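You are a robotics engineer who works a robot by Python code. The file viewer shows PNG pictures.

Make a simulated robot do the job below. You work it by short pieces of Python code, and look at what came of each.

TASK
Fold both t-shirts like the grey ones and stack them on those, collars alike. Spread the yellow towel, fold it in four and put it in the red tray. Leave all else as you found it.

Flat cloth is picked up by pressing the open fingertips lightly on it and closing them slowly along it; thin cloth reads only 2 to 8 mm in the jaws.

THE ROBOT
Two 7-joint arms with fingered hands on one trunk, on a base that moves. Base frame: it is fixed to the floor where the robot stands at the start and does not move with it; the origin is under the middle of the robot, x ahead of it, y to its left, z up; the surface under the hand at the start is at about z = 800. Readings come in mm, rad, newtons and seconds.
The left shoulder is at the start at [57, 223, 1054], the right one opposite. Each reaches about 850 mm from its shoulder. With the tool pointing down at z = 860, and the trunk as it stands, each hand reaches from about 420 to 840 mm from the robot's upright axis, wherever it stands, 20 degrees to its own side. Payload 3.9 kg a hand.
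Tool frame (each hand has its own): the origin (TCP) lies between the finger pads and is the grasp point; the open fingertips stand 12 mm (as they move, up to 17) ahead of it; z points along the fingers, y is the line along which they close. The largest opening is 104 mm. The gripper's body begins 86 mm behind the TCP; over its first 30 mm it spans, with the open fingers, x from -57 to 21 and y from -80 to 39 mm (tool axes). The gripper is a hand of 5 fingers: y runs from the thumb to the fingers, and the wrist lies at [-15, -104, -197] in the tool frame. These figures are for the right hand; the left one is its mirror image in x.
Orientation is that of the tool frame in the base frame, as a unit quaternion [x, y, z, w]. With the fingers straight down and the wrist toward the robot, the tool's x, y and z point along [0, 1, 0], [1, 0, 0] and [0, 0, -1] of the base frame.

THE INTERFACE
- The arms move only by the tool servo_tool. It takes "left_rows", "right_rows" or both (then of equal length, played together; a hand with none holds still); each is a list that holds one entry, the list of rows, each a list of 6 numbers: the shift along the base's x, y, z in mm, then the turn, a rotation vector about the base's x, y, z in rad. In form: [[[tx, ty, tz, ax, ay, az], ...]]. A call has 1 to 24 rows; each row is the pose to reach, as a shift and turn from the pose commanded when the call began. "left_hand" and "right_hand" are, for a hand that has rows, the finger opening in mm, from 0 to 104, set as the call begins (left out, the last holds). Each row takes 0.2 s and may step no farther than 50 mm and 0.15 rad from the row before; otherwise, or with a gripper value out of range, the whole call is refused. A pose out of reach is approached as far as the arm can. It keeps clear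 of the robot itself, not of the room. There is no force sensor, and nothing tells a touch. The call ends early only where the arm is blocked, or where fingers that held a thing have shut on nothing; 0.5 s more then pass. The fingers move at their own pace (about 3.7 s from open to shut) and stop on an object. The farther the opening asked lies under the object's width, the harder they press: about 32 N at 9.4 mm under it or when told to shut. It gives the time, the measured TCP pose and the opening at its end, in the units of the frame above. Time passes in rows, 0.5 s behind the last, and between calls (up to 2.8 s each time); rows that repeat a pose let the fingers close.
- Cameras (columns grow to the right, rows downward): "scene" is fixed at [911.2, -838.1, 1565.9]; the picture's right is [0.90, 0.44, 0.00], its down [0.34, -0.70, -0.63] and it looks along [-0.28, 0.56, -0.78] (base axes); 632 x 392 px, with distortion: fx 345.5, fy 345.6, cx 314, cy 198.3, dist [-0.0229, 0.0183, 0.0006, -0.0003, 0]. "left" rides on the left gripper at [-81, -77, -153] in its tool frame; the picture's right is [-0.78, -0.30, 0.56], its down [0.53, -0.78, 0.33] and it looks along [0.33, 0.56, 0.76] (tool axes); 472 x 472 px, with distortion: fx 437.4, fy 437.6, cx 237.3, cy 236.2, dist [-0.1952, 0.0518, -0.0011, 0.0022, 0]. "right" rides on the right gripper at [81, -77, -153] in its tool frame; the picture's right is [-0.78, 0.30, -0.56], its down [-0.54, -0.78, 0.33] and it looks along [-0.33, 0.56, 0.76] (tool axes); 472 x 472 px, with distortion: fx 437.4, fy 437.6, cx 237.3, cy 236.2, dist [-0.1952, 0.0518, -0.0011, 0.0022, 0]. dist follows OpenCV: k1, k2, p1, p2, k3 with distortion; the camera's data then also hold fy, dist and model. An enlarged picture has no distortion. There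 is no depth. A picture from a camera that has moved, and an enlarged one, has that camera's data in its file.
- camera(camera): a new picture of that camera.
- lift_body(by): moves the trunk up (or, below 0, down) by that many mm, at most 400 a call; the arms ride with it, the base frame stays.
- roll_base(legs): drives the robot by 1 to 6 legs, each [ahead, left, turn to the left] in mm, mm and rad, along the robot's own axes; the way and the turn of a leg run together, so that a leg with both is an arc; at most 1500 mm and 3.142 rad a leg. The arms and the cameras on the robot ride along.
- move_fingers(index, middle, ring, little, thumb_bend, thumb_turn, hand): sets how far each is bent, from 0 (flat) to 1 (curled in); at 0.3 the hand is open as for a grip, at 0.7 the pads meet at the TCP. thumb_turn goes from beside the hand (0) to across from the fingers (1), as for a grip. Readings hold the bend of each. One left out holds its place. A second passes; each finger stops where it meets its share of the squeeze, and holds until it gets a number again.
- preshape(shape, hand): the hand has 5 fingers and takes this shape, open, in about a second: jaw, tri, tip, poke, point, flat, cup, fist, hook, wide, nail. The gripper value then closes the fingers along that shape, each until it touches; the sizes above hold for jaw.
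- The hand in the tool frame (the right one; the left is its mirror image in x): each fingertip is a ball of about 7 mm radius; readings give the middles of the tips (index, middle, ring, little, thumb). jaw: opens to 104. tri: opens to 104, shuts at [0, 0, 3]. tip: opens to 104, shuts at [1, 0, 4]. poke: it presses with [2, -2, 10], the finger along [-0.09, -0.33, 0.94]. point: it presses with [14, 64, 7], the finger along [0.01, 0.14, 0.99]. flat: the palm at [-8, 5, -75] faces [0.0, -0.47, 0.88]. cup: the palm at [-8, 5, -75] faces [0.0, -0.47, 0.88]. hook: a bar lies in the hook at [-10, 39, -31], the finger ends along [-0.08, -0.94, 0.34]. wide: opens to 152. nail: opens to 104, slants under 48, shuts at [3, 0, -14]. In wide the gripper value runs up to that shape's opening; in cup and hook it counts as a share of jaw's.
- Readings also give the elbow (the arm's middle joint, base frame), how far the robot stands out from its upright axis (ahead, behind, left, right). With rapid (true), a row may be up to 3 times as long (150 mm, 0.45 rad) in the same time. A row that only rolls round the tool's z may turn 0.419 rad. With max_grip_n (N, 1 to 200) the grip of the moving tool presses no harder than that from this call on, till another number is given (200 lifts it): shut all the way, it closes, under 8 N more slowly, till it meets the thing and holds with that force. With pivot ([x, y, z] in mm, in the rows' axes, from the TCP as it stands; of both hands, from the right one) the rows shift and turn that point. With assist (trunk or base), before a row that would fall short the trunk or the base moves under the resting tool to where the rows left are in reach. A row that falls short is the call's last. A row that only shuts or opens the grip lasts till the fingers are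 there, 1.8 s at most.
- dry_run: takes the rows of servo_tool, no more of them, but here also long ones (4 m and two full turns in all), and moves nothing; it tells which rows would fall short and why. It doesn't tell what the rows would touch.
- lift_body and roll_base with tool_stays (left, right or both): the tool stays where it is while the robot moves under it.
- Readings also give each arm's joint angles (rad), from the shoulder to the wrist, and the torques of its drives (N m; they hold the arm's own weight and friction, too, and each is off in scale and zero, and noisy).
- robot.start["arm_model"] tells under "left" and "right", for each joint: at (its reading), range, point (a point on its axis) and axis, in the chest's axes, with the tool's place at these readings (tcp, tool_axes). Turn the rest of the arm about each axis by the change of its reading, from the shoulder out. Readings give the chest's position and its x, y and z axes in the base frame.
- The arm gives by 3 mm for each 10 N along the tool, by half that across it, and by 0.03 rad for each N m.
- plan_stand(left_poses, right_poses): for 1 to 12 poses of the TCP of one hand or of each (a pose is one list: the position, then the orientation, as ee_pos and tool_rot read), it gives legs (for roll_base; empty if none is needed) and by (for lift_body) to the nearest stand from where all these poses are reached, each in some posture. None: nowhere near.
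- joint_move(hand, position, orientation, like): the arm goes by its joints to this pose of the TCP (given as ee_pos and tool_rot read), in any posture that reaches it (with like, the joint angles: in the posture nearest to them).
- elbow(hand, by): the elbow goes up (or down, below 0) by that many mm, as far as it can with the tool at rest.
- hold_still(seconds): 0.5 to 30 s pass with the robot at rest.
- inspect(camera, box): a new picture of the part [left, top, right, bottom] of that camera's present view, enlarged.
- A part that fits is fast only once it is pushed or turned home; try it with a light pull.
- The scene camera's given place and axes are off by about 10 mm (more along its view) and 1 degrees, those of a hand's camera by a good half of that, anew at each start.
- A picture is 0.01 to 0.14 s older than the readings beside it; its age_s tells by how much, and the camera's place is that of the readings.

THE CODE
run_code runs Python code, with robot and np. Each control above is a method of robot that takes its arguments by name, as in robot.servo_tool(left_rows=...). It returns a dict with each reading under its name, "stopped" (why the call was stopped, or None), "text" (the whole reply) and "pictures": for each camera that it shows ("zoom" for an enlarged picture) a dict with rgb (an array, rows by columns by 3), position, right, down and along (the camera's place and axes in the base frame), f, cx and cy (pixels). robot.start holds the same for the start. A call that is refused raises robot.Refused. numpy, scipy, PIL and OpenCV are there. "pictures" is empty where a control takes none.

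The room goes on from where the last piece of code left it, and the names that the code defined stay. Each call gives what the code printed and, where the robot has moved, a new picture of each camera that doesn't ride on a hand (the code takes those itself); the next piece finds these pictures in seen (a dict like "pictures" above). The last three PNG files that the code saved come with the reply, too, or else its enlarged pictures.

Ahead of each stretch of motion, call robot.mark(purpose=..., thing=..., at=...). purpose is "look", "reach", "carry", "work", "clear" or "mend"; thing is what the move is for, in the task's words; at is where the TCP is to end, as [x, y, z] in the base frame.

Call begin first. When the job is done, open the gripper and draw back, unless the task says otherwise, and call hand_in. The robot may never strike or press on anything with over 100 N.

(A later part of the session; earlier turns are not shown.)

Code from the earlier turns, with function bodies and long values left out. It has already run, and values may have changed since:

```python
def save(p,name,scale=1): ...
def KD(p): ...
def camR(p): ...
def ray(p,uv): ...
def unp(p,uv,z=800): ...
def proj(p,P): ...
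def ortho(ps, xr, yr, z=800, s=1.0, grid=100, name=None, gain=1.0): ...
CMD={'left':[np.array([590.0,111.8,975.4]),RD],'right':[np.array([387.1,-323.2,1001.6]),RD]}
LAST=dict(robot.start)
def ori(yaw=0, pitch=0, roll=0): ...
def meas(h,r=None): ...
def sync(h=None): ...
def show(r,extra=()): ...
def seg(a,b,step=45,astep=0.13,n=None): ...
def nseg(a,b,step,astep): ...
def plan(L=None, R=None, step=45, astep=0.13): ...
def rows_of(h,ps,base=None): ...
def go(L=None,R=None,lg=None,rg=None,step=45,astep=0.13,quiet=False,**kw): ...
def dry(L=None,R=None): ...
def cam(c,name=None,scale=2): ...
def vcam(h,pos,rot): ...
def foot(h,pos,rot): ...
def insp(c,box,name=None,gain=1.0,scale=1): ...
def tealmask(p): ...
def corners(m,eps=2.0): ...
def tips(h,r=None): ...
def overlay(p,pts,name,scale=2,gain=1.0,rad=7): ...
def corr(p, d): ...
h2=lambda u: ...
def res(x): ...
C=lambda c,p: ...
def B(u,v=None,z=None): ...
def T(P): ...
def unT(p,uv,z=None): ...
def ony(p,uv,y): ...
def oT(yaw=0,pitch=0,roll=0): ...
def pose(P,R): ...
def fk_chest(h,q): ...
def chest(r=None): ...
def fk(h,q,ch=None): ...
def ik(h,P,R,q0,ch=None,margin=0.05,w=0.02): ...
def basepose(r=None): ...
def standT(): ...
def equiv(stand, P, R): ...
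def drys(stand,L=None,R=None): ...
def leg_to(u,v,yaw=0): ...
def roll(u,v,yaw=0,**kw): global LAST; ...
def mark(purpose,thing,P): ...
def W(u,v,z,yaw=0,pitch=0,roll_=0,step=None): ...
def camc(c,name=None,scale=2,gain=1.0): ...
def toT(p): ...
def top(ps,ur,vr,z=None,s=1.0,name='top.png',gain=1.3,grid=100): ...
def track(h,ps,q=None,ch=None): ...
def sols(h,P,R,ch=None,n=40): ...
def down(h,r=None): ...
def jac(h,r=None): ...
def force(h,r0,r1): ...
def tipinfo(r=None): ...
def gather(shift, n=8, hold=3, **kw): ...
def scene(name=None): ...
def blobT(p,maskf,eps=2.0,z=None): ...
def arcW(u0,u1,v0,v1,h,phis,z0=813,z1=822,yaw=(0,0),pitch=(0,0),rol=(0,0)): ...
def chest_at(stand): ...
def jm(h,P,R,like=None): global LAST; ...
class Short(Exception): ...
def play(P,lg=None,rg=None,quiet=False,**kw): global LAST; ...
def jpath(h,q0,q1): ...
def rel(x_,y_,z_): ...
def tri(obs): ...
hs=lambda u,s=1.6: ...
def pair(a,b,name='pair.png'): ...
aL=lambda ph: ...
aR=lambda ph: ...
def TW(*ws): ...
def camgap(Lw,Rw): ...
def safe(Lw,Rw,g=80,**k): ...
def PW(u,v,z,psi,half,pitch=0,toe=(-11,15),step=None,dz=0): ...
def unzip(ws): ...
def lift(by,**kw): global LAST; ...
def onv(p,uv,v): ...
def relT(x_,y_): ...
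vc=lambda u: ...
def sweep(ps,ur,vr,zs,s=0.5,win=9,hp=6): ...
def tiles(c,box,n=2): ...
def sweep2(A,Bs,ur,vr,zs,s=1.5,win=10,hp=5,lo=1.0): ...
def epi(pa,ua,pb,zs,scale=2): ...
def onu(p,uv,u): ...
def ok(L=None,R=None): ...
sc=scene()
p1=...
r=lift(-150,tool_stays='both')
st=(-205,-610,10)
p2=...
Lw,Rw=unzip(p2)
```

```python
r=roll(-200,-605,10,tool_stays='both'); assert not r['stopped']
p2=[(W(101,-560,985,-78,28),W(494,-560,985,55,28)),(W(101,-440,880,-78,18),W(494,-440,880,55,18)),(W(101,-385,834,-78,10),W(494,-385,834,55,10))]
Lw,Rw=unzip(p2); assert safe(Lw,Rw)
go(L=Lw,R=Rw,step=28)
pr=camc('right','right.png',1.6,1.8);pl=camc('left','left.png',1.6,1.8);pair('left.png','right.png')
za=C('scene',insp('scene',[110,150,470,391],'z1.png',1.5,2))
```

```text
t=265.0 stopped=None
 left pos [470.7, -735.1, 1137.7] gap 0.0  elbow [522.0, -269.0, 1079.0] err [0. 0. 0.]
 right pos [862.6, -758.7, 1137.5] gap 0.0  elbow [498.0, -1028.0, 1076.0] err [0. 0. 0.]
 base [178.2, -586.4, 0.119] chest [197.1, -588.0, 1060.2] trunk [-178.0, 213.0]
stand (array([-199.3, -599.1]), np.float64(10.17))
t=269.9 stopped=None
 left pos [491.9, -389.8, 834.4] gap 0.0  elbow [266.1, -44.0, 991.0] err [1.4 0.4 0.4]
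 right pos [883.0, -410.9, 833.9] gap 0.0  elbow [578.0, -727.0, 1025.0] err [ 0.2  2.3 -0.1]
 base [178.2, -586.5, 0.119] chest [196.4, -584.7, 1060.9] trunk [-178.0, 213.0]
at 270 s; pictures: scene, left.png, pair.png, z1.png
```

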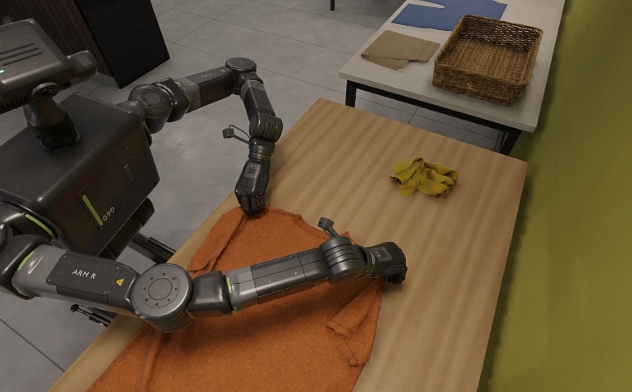

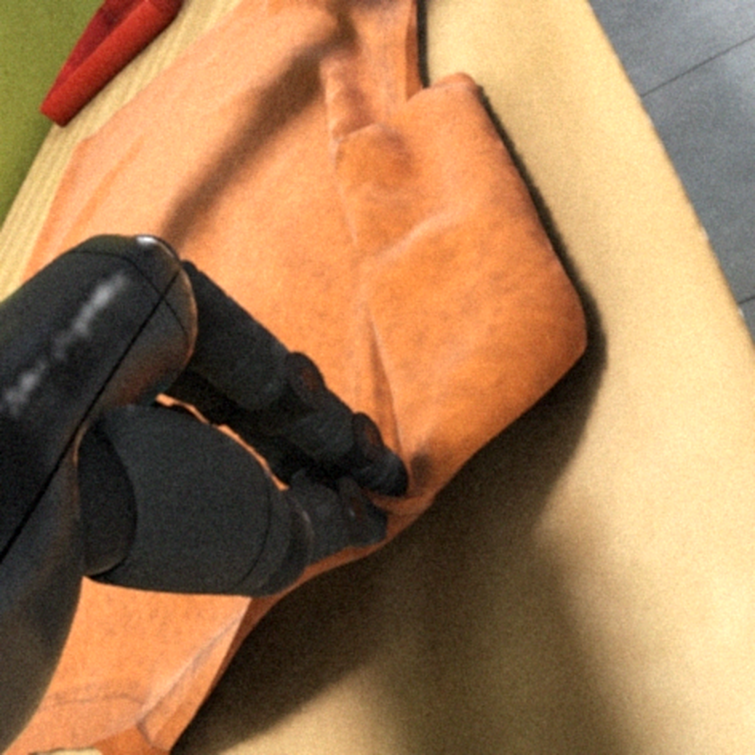

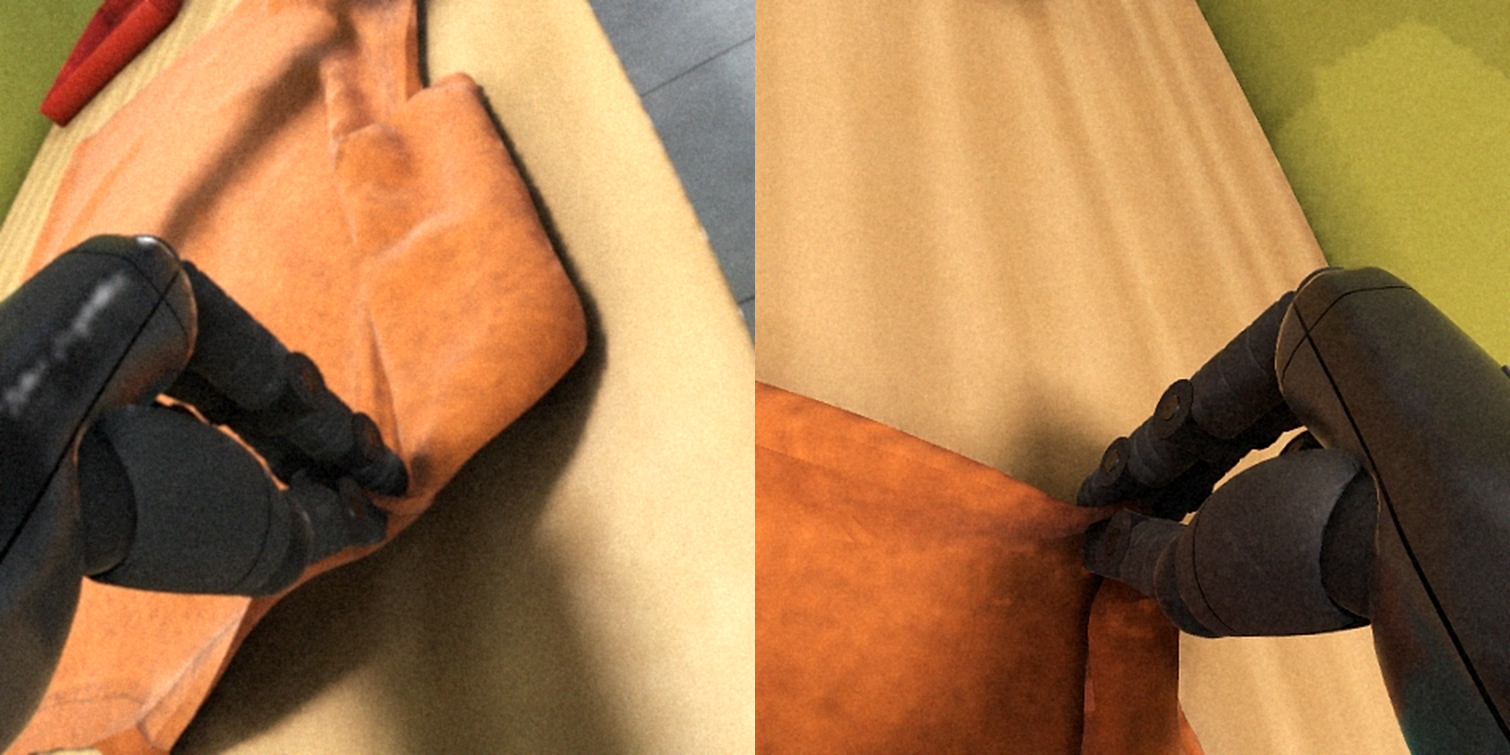

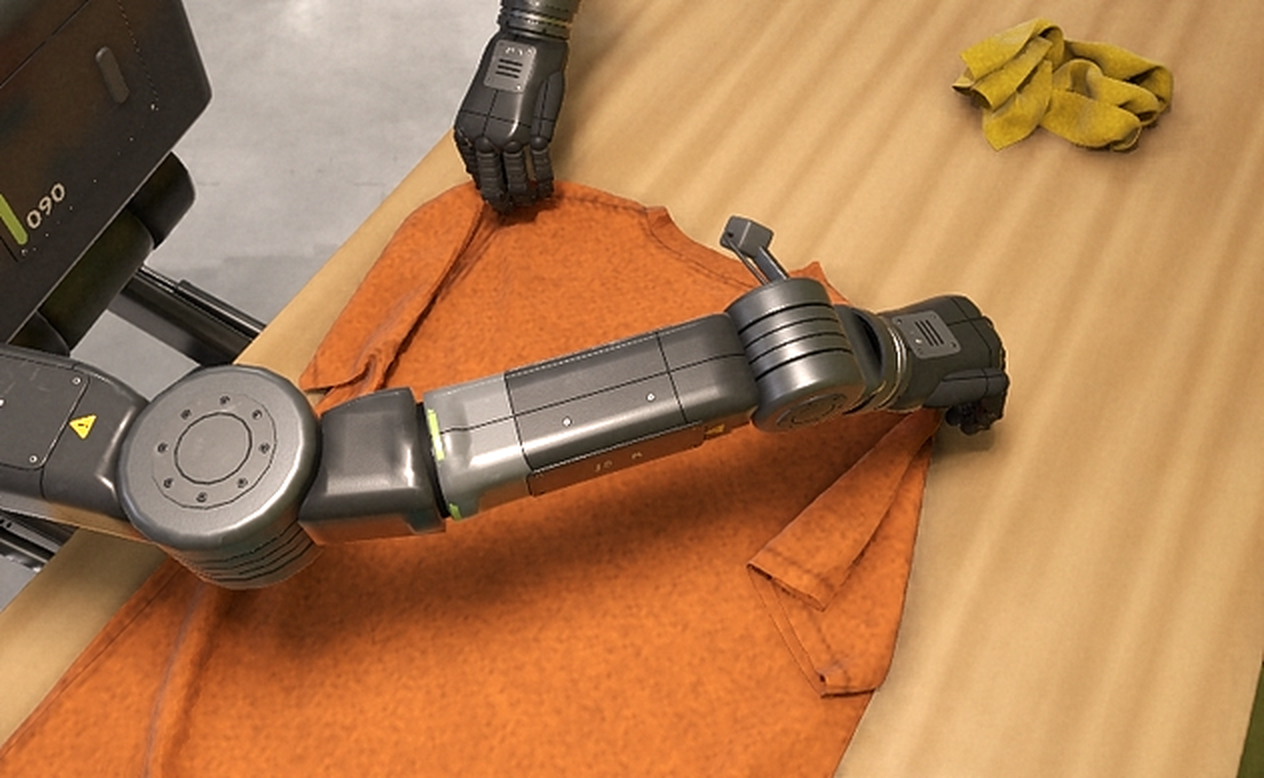

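```python
mark('clear','orange t-shirt',(200,-900,1100))
Rw=[W(497,-383,824,55,5,step=2),W(497,-383,880,50,5,step=28),W(300,-700,1080,20,0),W(170,-880,1120,0,0)]
Lw=[W(101,-384,826,-78,5),W(101,-384,826,-78,5),W(101,-384,826,-78,5),W(101,-384,826,-78,5)]
assert safe(Lw,Rw); go(L=Lw,R=Rw,rg=36)
pr=camc('right','right.png',2,1.8)
za=C('scene',insp('scene',[80,170,440,391],'z1.png',1.5,2))
top([pr,scene()],(-50,700),(-1150,-250),s=1.4,grid=50,z=805);
```

```text
t=276.0 stopped=None
 left pos [491.3, -390.2, 826.6] gap 0.0  elbow [280.0, -48.0, 986.0] err [ 0.8 -1.   0.6]
 right pos [530.8, -887.6, 1119.9] gap 36.4  elbow [350.0, -1112.1, 1120.0] err [ 0.4  0.8 -0.1]
 base [178.2, -586.5, 0.119] chest [194.6, -587.1, 1061.2] trunk [-178.0, 213.0]
at 276 s; pictures: scene, right.png, z1.png, top.png
```

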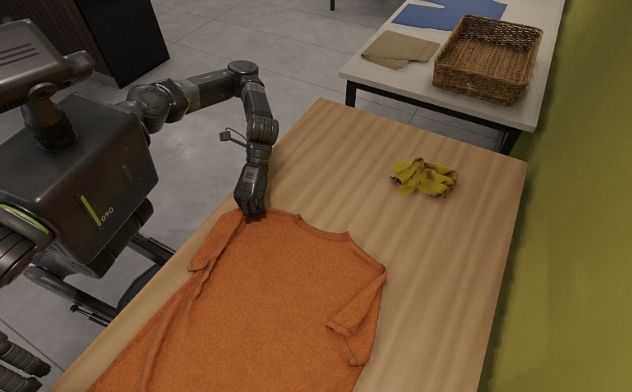

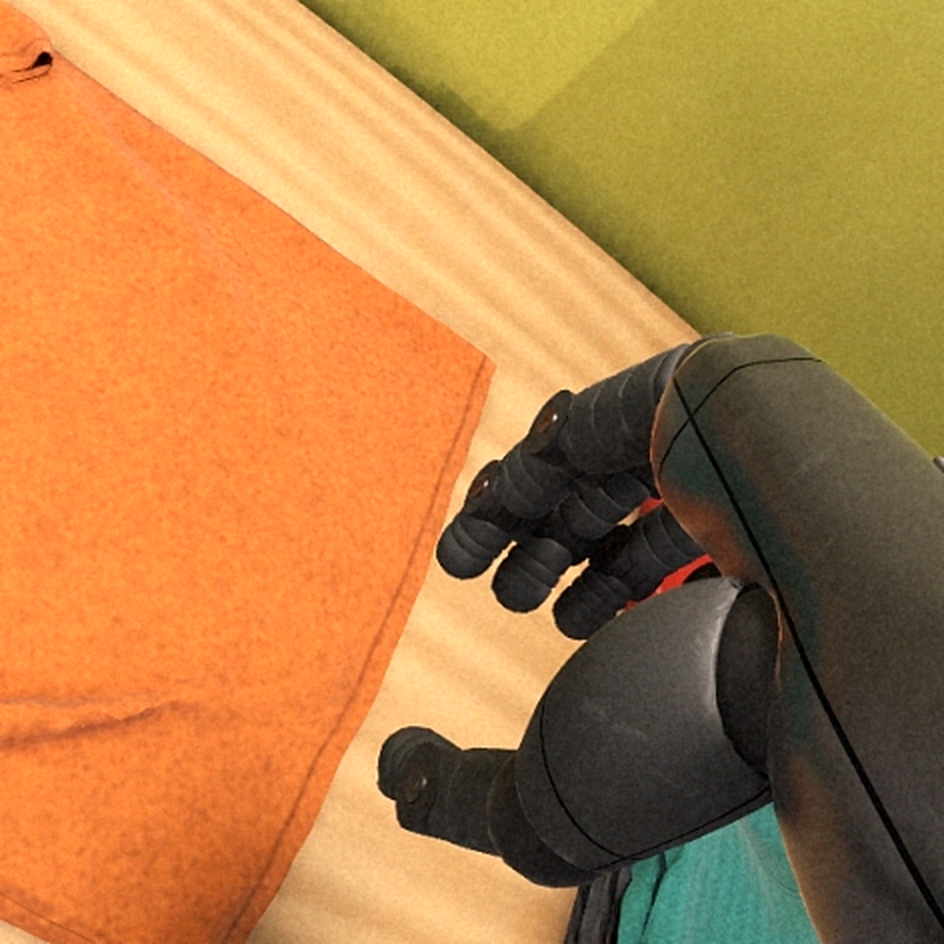

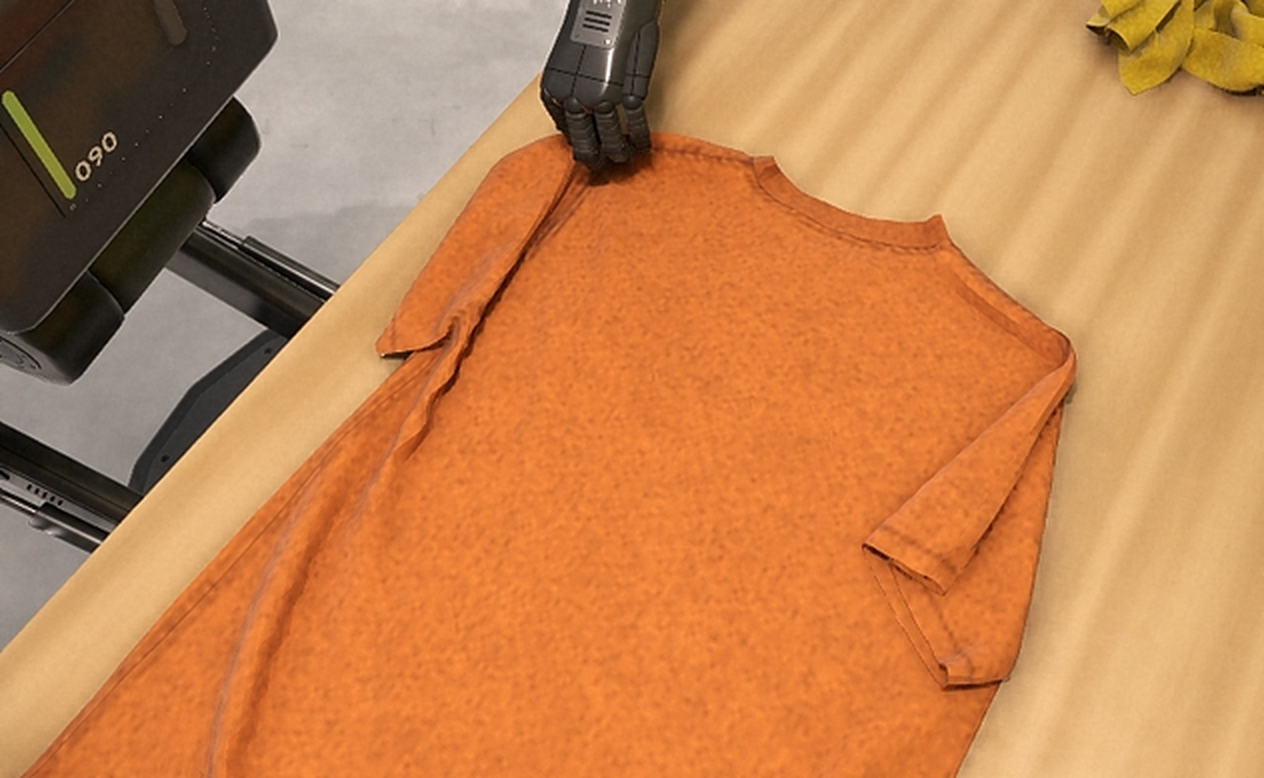

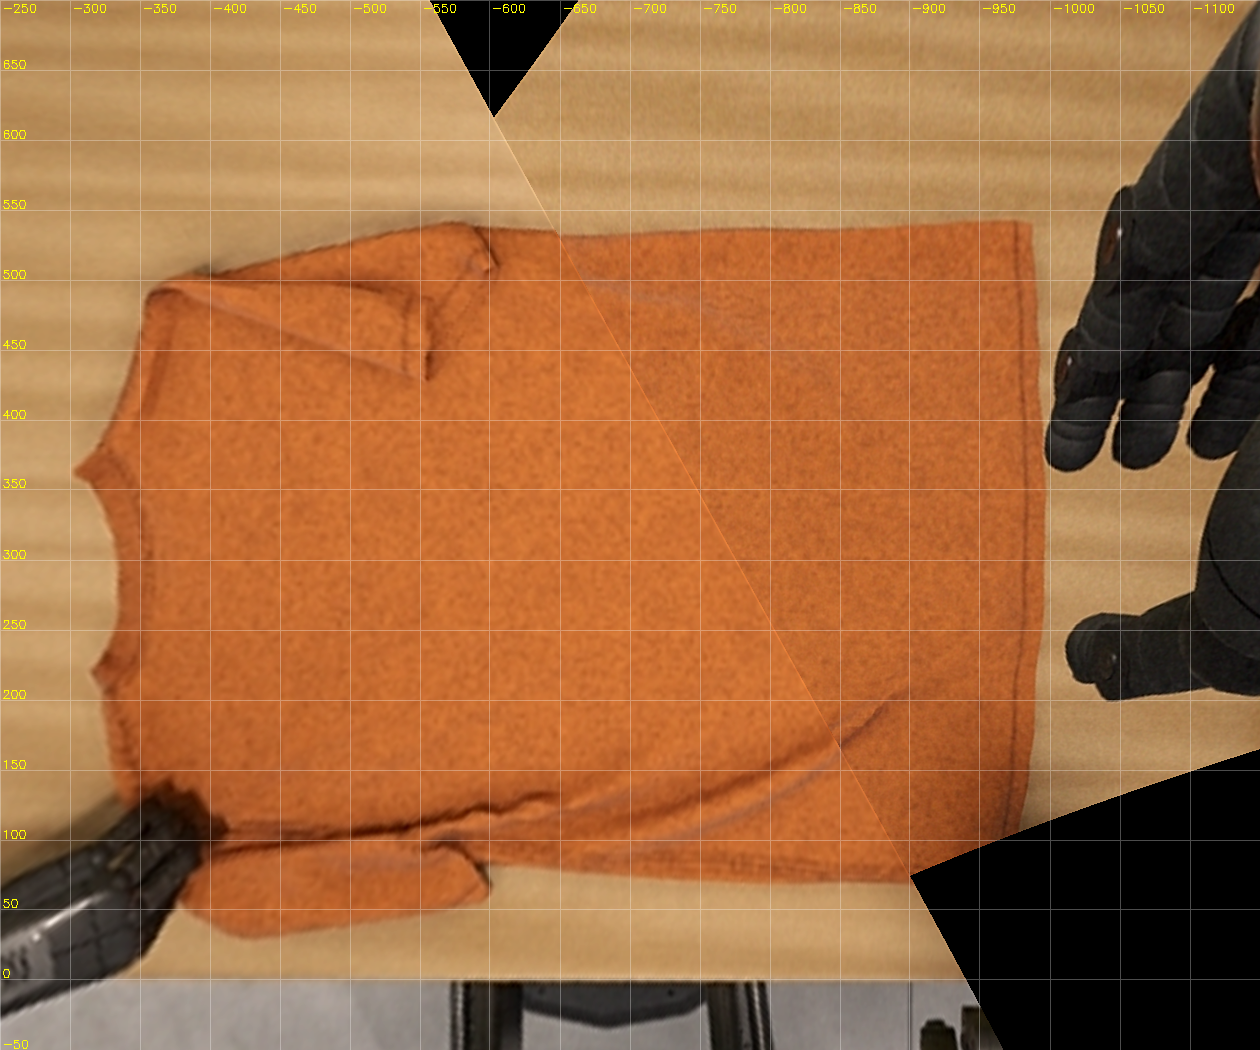

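```python
print(standT(), T(CMD['left'][0]), T(CMD['right'][0]))
s=scene()
top([s],(-50,750),(-1150,200),s=1.0)
```

```text
(array([-199.2, -599.2]), np.float64(10.17)) [ 101. -384.  826.] [ 170. -880. 1120.]
at 276 s; pictures: top.png
```

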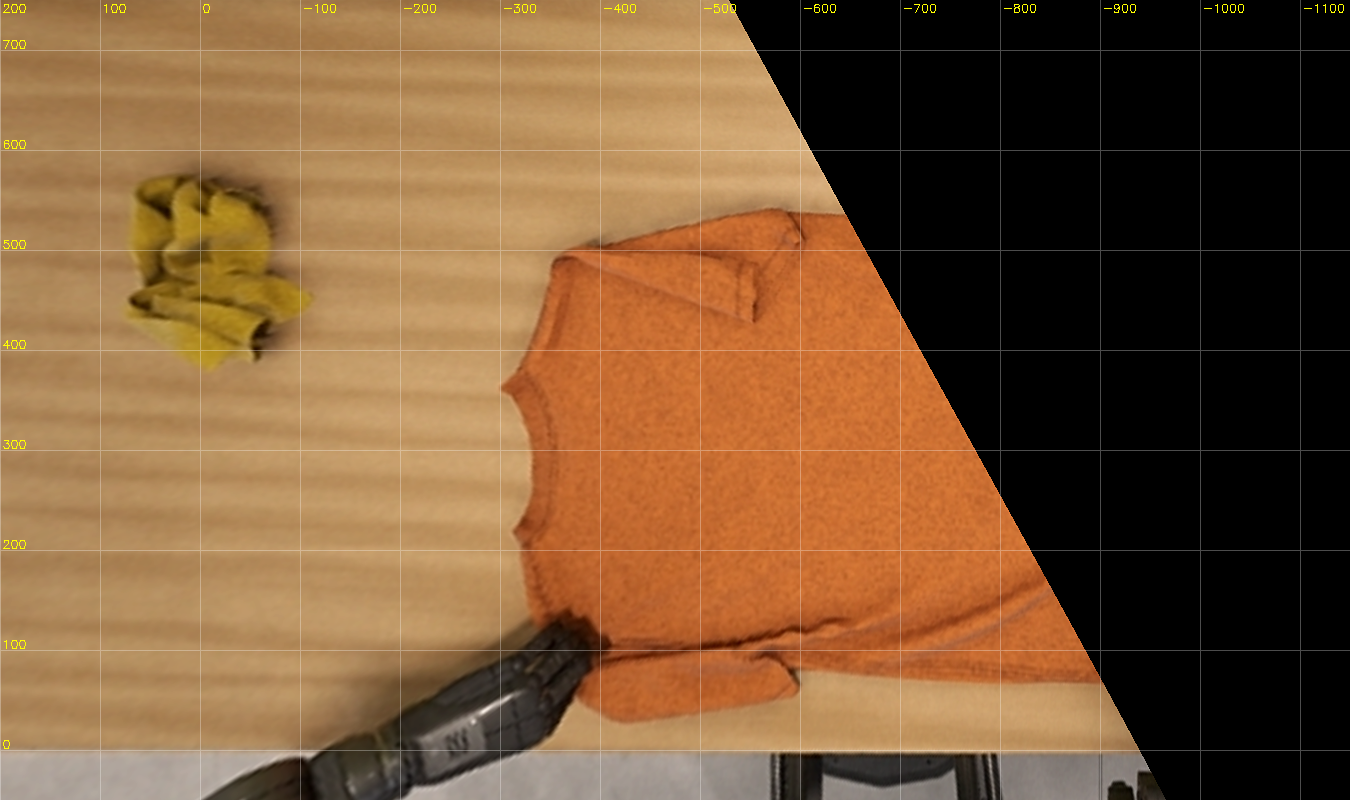

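```python
pr=camc('right','r.png'); pl=camc('left','l.png')
z=insp('scene',(300,150,632,392),'z.png',1.2)
print(np.asarray(z['rgb']).shape)
```

```text
(389, 632, 3)
at 276 s; pictures: r.png, l.png, z.png
```

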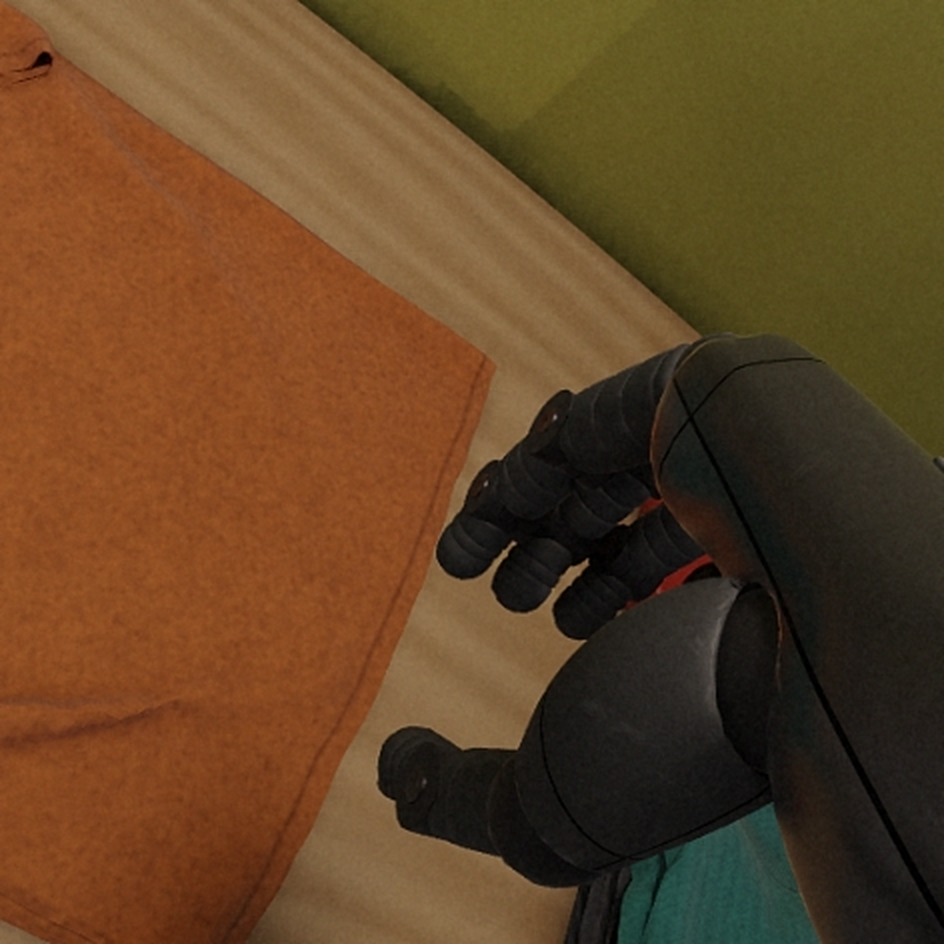

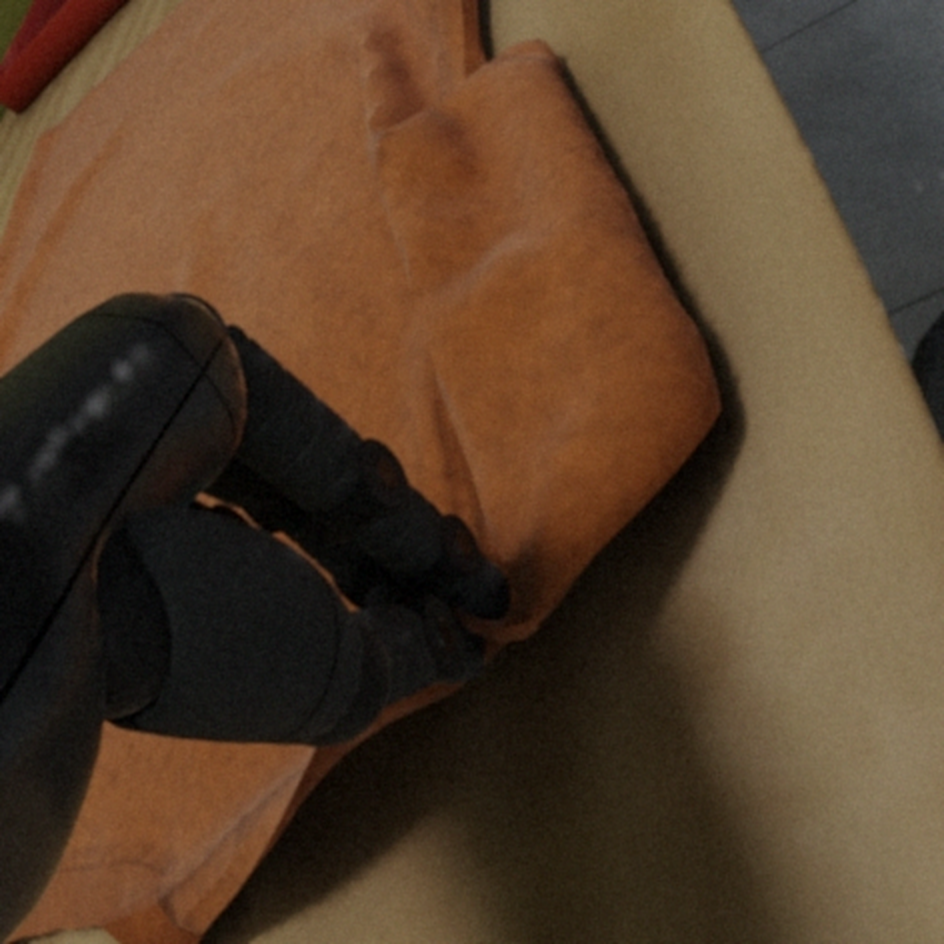

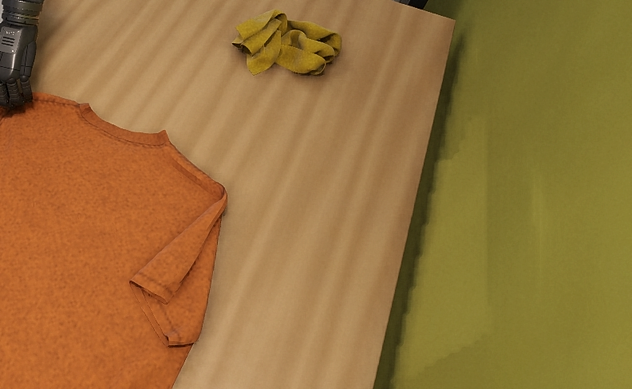

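```python
z=insp('scene',(200,170,400,330),'z.png',1.3,scale=2)
top([pr,s],(-50,750),(-1150,-200),s=1.3,grid=50)
```

```text
at 276 s; pictures: z.png, top.png
```

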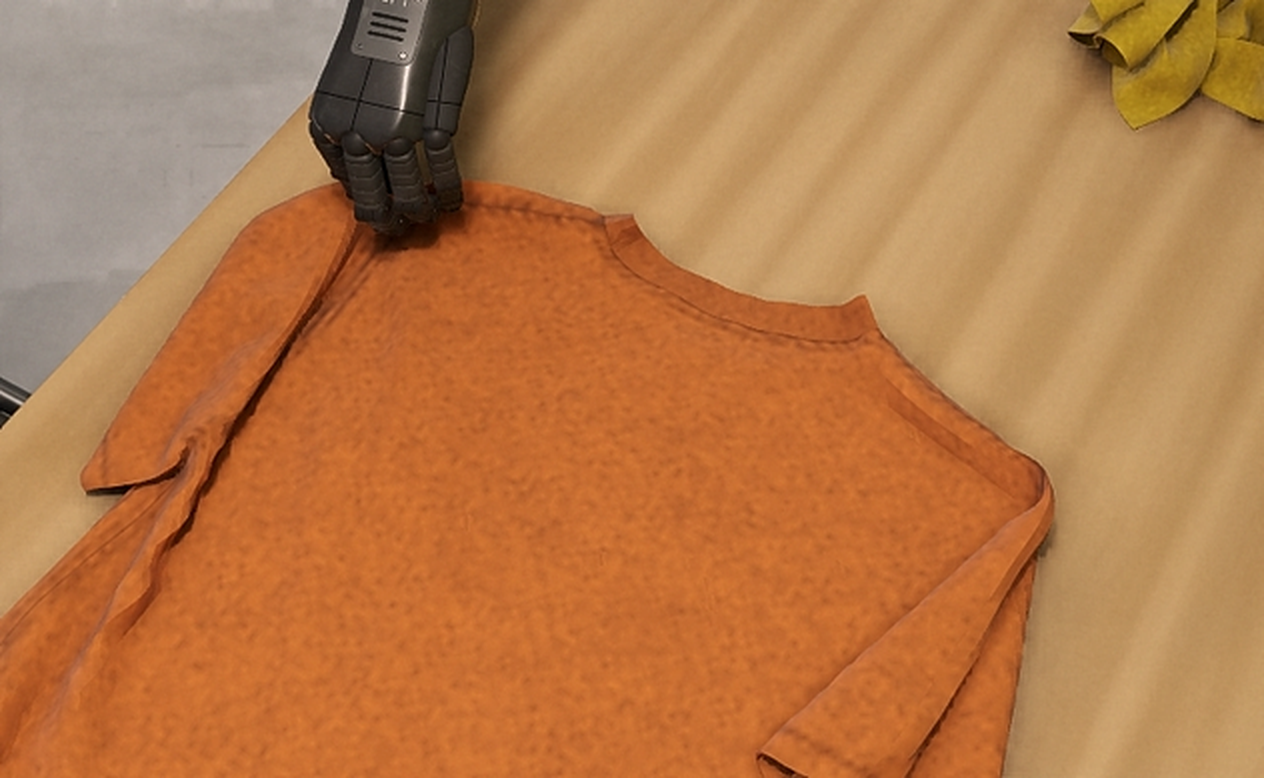

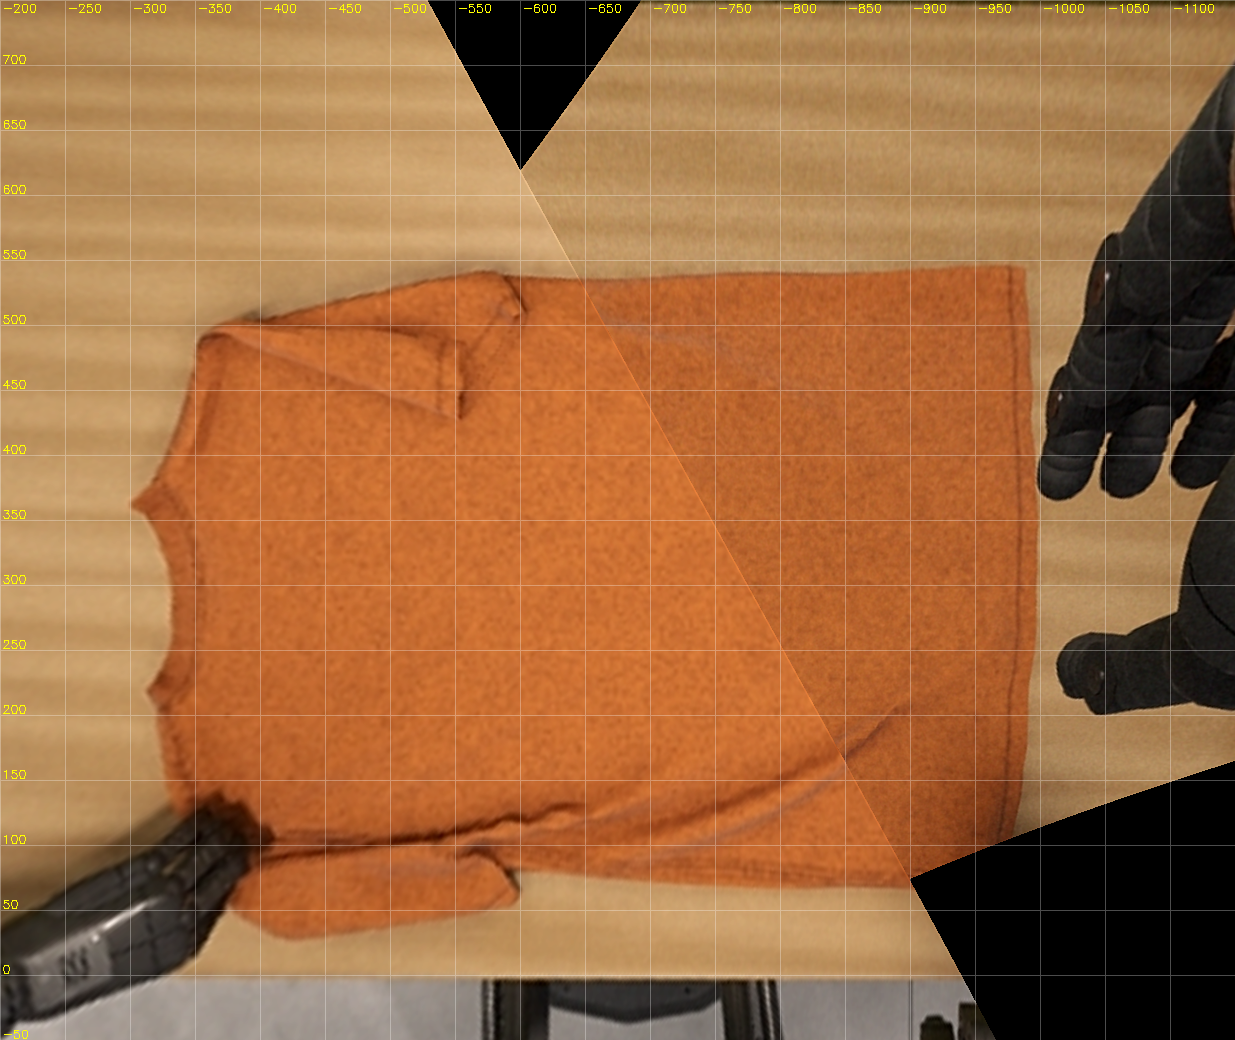

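```python
S2=(-365,-700,0)
Lw=[W(52,-440,900),W(52,-440,810),W(40,-440,830),W(160,-440,900,0,-20),W(285,-440,830,0,-40)]
Rw=[W(90,-950,900),W(90,-950,810),W(90,-950,830),W(160,-950,870,0,-20),W(240,-950,830,0,-40)]
drys(S2,L=TW(Lw),R=TW(Rw)) if False else None
```

```text
(stand, P, R)
at 276 s; pictures: none, as the robot has not moved
```

```python
for S2 in [(-365,-700,0),(-345,-700,0)]:
    drys(S2,L=TW(*Lw),R=TW(*Rw))
tipinfo()
print(LAST['left_joint angles'] if 'left_joint angles' in LAST else [k for k in LAST])
```

```text
(-365, -700, 0) left hand would fall short: row 5 (row 5: the arm is stretched; short by 9.0 mm and 0.017 rad; the last pose is in reach with the trunk moved by -50.0 mm; with assist the robot looks for a place from which the rows are in reach)
(-345, -700, 0) every row is in reach
left tcp [ 101.8 -384.9  826.6] tips z [814.5 815.3 820.6 832.9 816.1] bend [0.69, 0.69, 0.72, 0.72, 0.7, 1.0] gap 0.0 tq [9.04, 5.07, 6.1, 0.67, 0.36, 0.72, 0.0]
right tcp [ 170.4 -879.1 1119.9] tips z [1108.9 1110.5 1112.4 1126.1 1109.8] bend [0.56, 0.56, 0.56, 0.57, 0.56, 1.0] gap 36.4 tq [4.82, -9.34, 3.13, -4.09, -0.55, 0.36, -0.08]
[1.082, 1.216, -0.995, 2.29, 1.789, -1.054, -0.63]
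at 276 s; pictures: scene
```

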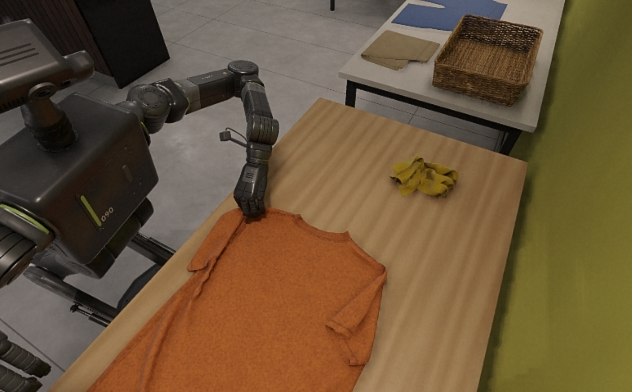

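```python
S2=(-345,-700,0)
hl=equiv(S2,(60,-440,905),oT(0,0,0)); hr=equiv(S2,(95,-945,905),oT(0,0,0))
print(T(hl[0]),T(hr[0]))
mark('clear','orange t-shirt',T(hl[0]))
p0,R0=CMD['left']
r=play({'left':[(p0,R0)]*4},lg=42,quiet=True)
Lw=[W(101,-384,850,-78,5,step=12),W(115,-360,895,-55,3),hl]
Rw=[W(185,-870,1100,0,0),W(220,-840,1020,4,0),hr]
if safe(Lw,Rw):
    go(L=Lw,R=Rw,lg=42,rg=40,quiet=True)
    mark('reach','orange t-shirt, near sleeve and hem corner',(60,-440,905))
    roll(*S2)
s=scene(); pr=camc('right','r.png'); pl=camc('left','l.png')
top([pr,s],(-50,750),(-1150,-200),s=1.3,grid=50)
```

```text
[ 153.48 -271.75  905.  ] [ 277.1  -762.63  905.  ]
t=284.9 stopped=None
 left pos [447.6, -443.1, 904.6] gap 41.8  elbow [217.0, -158.0, 1024.0] err [0. 0. 0.]
 right pos [453.0, -948.5, 904.9] gap 38.9  elbow [183.0, -1212.0, 1098.0] err [0. 0. 0.]
 base [27.2, -683.8, -0.056] chest [44.1, -681.8, 1060.0] trunk [-178.0, 213.0]
stand (array([-344.3, -705.1]), np.float64(0.14))
at 285 s; pictures: scene, r.png, l.png, top.png
```

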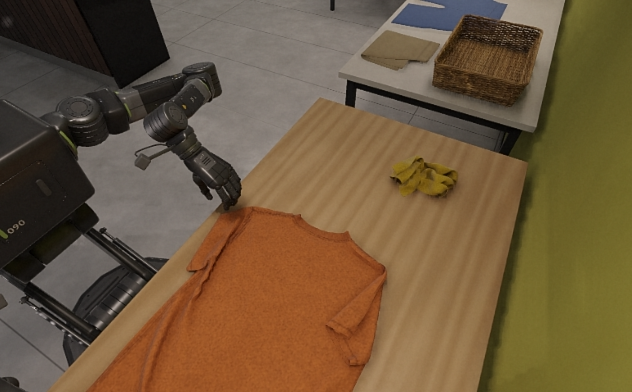

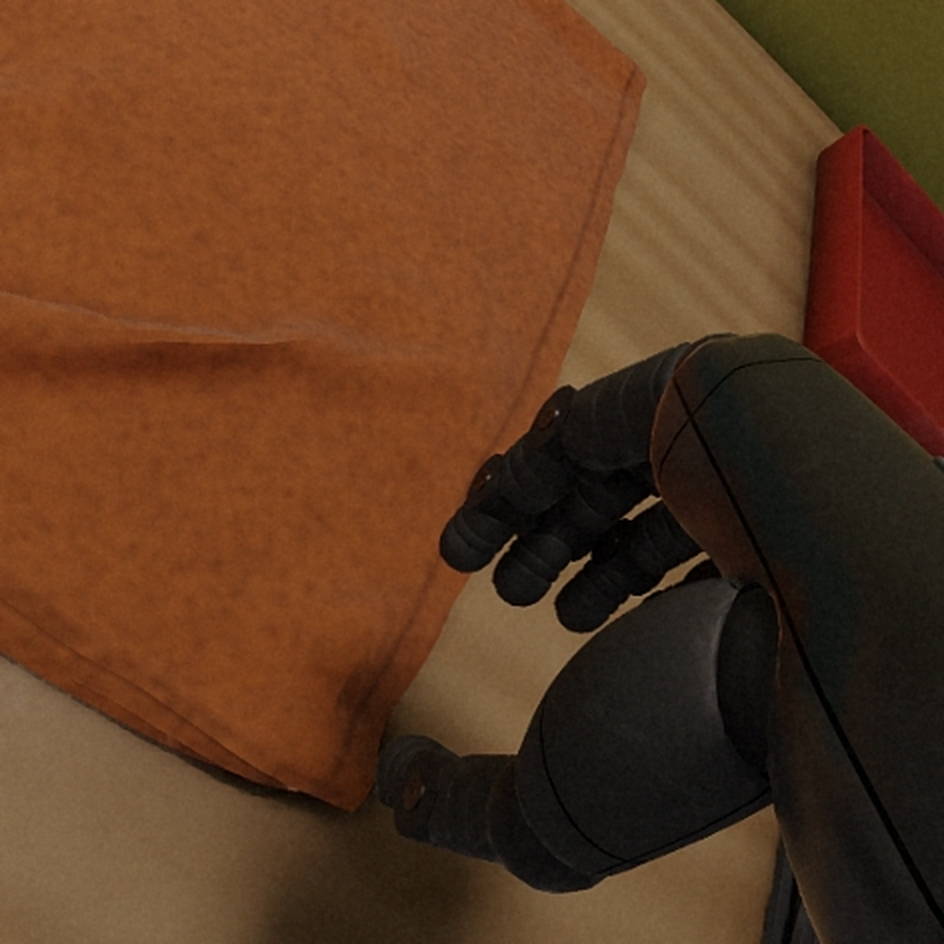

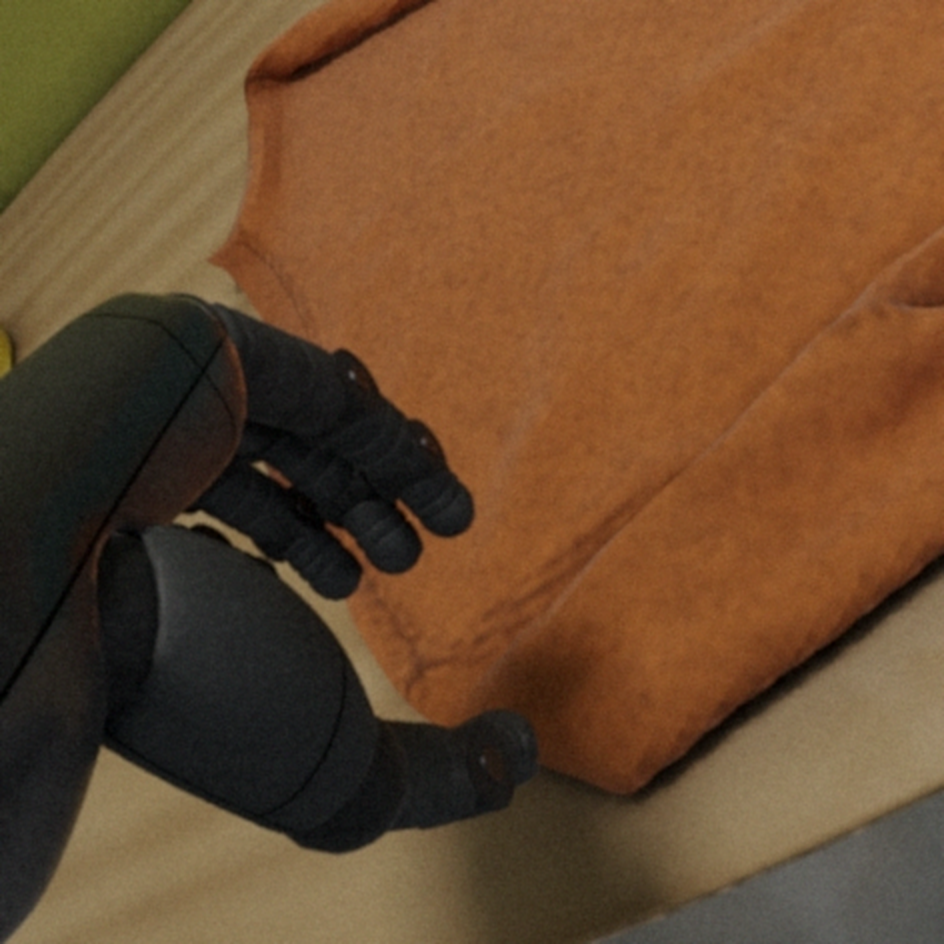

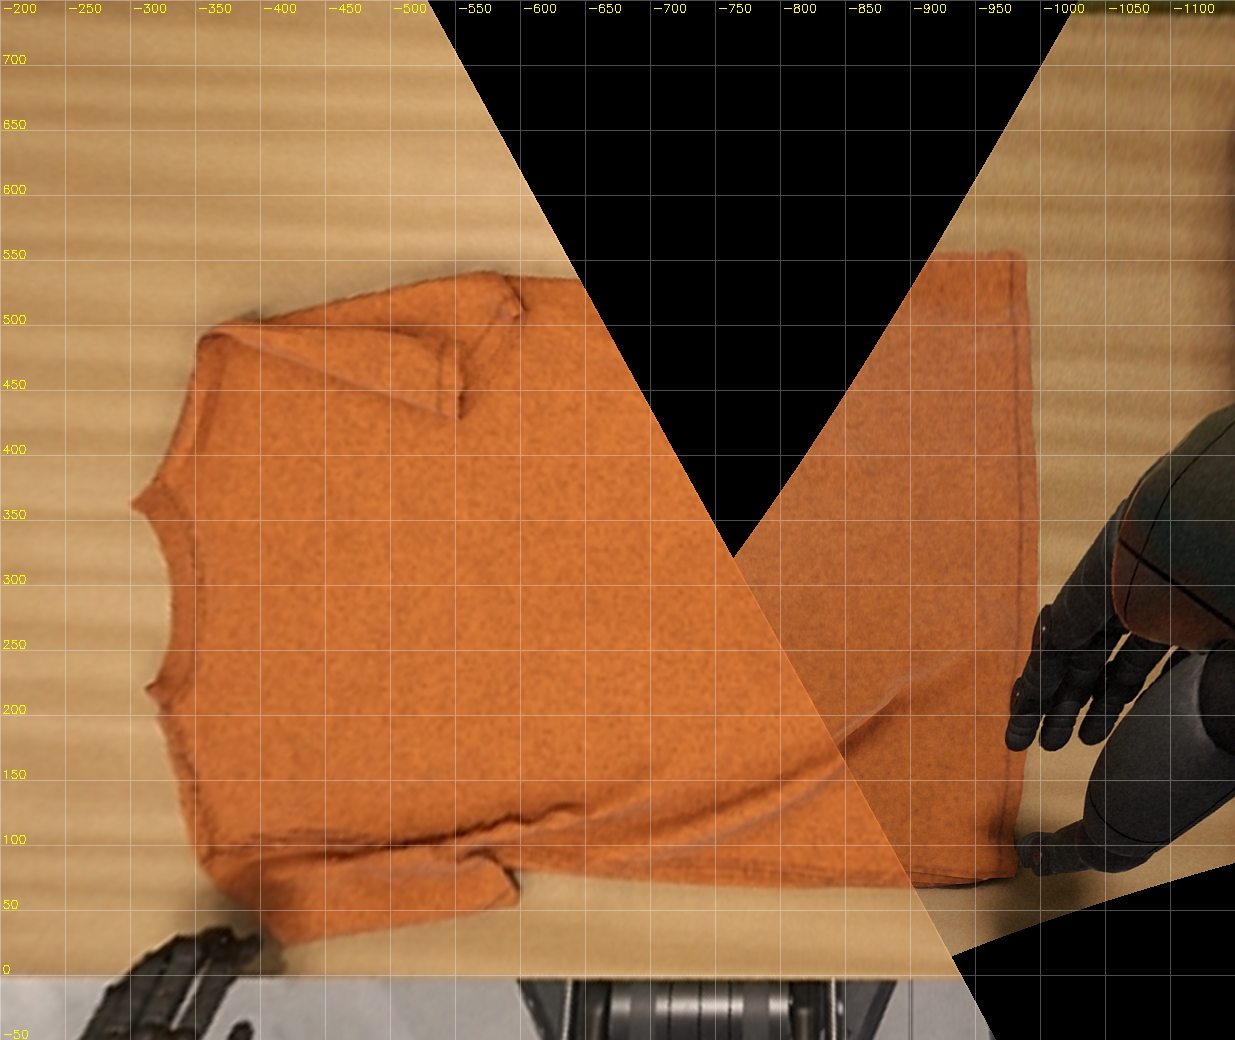

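```python
mark('reach','orange t-shirt, near sleeve and hem corner',(62,-468,810))
Lw=[W(62,-468,840),W(62,-468,810,step=10)]
Rw=[W(101,-946,840),W(101,-946,809,step=10)]
print(safe(Lw+[W(40,-466,826)],Rw+[W(105,-948,826)]))
r=go(L=Lw,R=Rw,lg=34,rg=30,quiet=True); tipinfo()
r=gather({'left':0,'right':10},n=6,hold=4,quiet=True); tipinfo()
r=go(L=[W(58,-468,822,step=6),W(42,-466,828,step=10)],R=[W(110,-946,820,step=6),W(104,-948,826,step=10)],quiet=True); tipinfo()
s=scene(); pr=camc('right','r.png'); pl=camc('left','l.png')
top([pr,s],(-50,750),(-1150,-200),s=1.3,grid=50)
```

```text
left hand would fall short: row 3 (row 3: joint 4 at its end (1 is at the shoulder); short by 8.0 mm and 0.0 rad; the last pose is in reach with the trunk moved by 50.0 mm; with assist the robot looks for a place from which the rows are in reach)
False
left tcp [  62.5 -468.3  814.5] tips z [803.8 804.6 807.5 819.6 804. ] bend [0.58, 0.58, 0.57, 0.57, 0.57, 1.0] gap 34.2 tq [6.15, 5.11, 2.26, 0.83, 0.39, 0.04, -0.09]
right tcp [ 100.5 -946.   812.8] tips z [802.  803.  806.5 819.3 803.7] bend [0.59, 0.59, 0.59, 0.59, 0.57, 1.0] gap 32.0 tq [7.18, -3.18, 3.02, 0.24, 0.33, -0.07, -0.01]
left tcp [  62.  -467.1  814.8] tips z [804.1 803.9 808.2 820.1 803.8] bend [0.68, 0.71, 0.72, 0.72, 0.7, 1.0] gap 0.0 tq [5.83, 4.7, 2.25, 0.52, 0.47, 0.17, -0.03]
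right tcp [ 110.9 -945.1  813. ] tips z [803.6 801.6 806.6 818.4 809. ] bend [0.7, 0.67, 0.71, 0.71, 0.72, 1.0] gap 3.6 tq [7.81, -2.36, 2.98, -0.71, 0.02, -0.56, -0.13]
left tcp [  47.  -466.   826.8] tips z [815.4 815.8 820.3 832.1 815.6] bend [0.67, 0.7, 0.72, 0.72, 0.7, 1.0] gap 0.0 tq [8.23, 4.99, 5.61, 0.43, -0.65, 0.39, -0.08]
right tcp [ 103.4 -948.1  826.4] tips z [816.6 814.6 818.6 831.4 822.6] bend [0.7, 0.66, 0.71, 0.71, 0.74, 1.0] gap 2.5 tq [10.32, -2.47, 5.8, -0.72, -0.52, -0.06, -0.07]
at 291 s; pictures: scene, r.png, l.png, top.png
```

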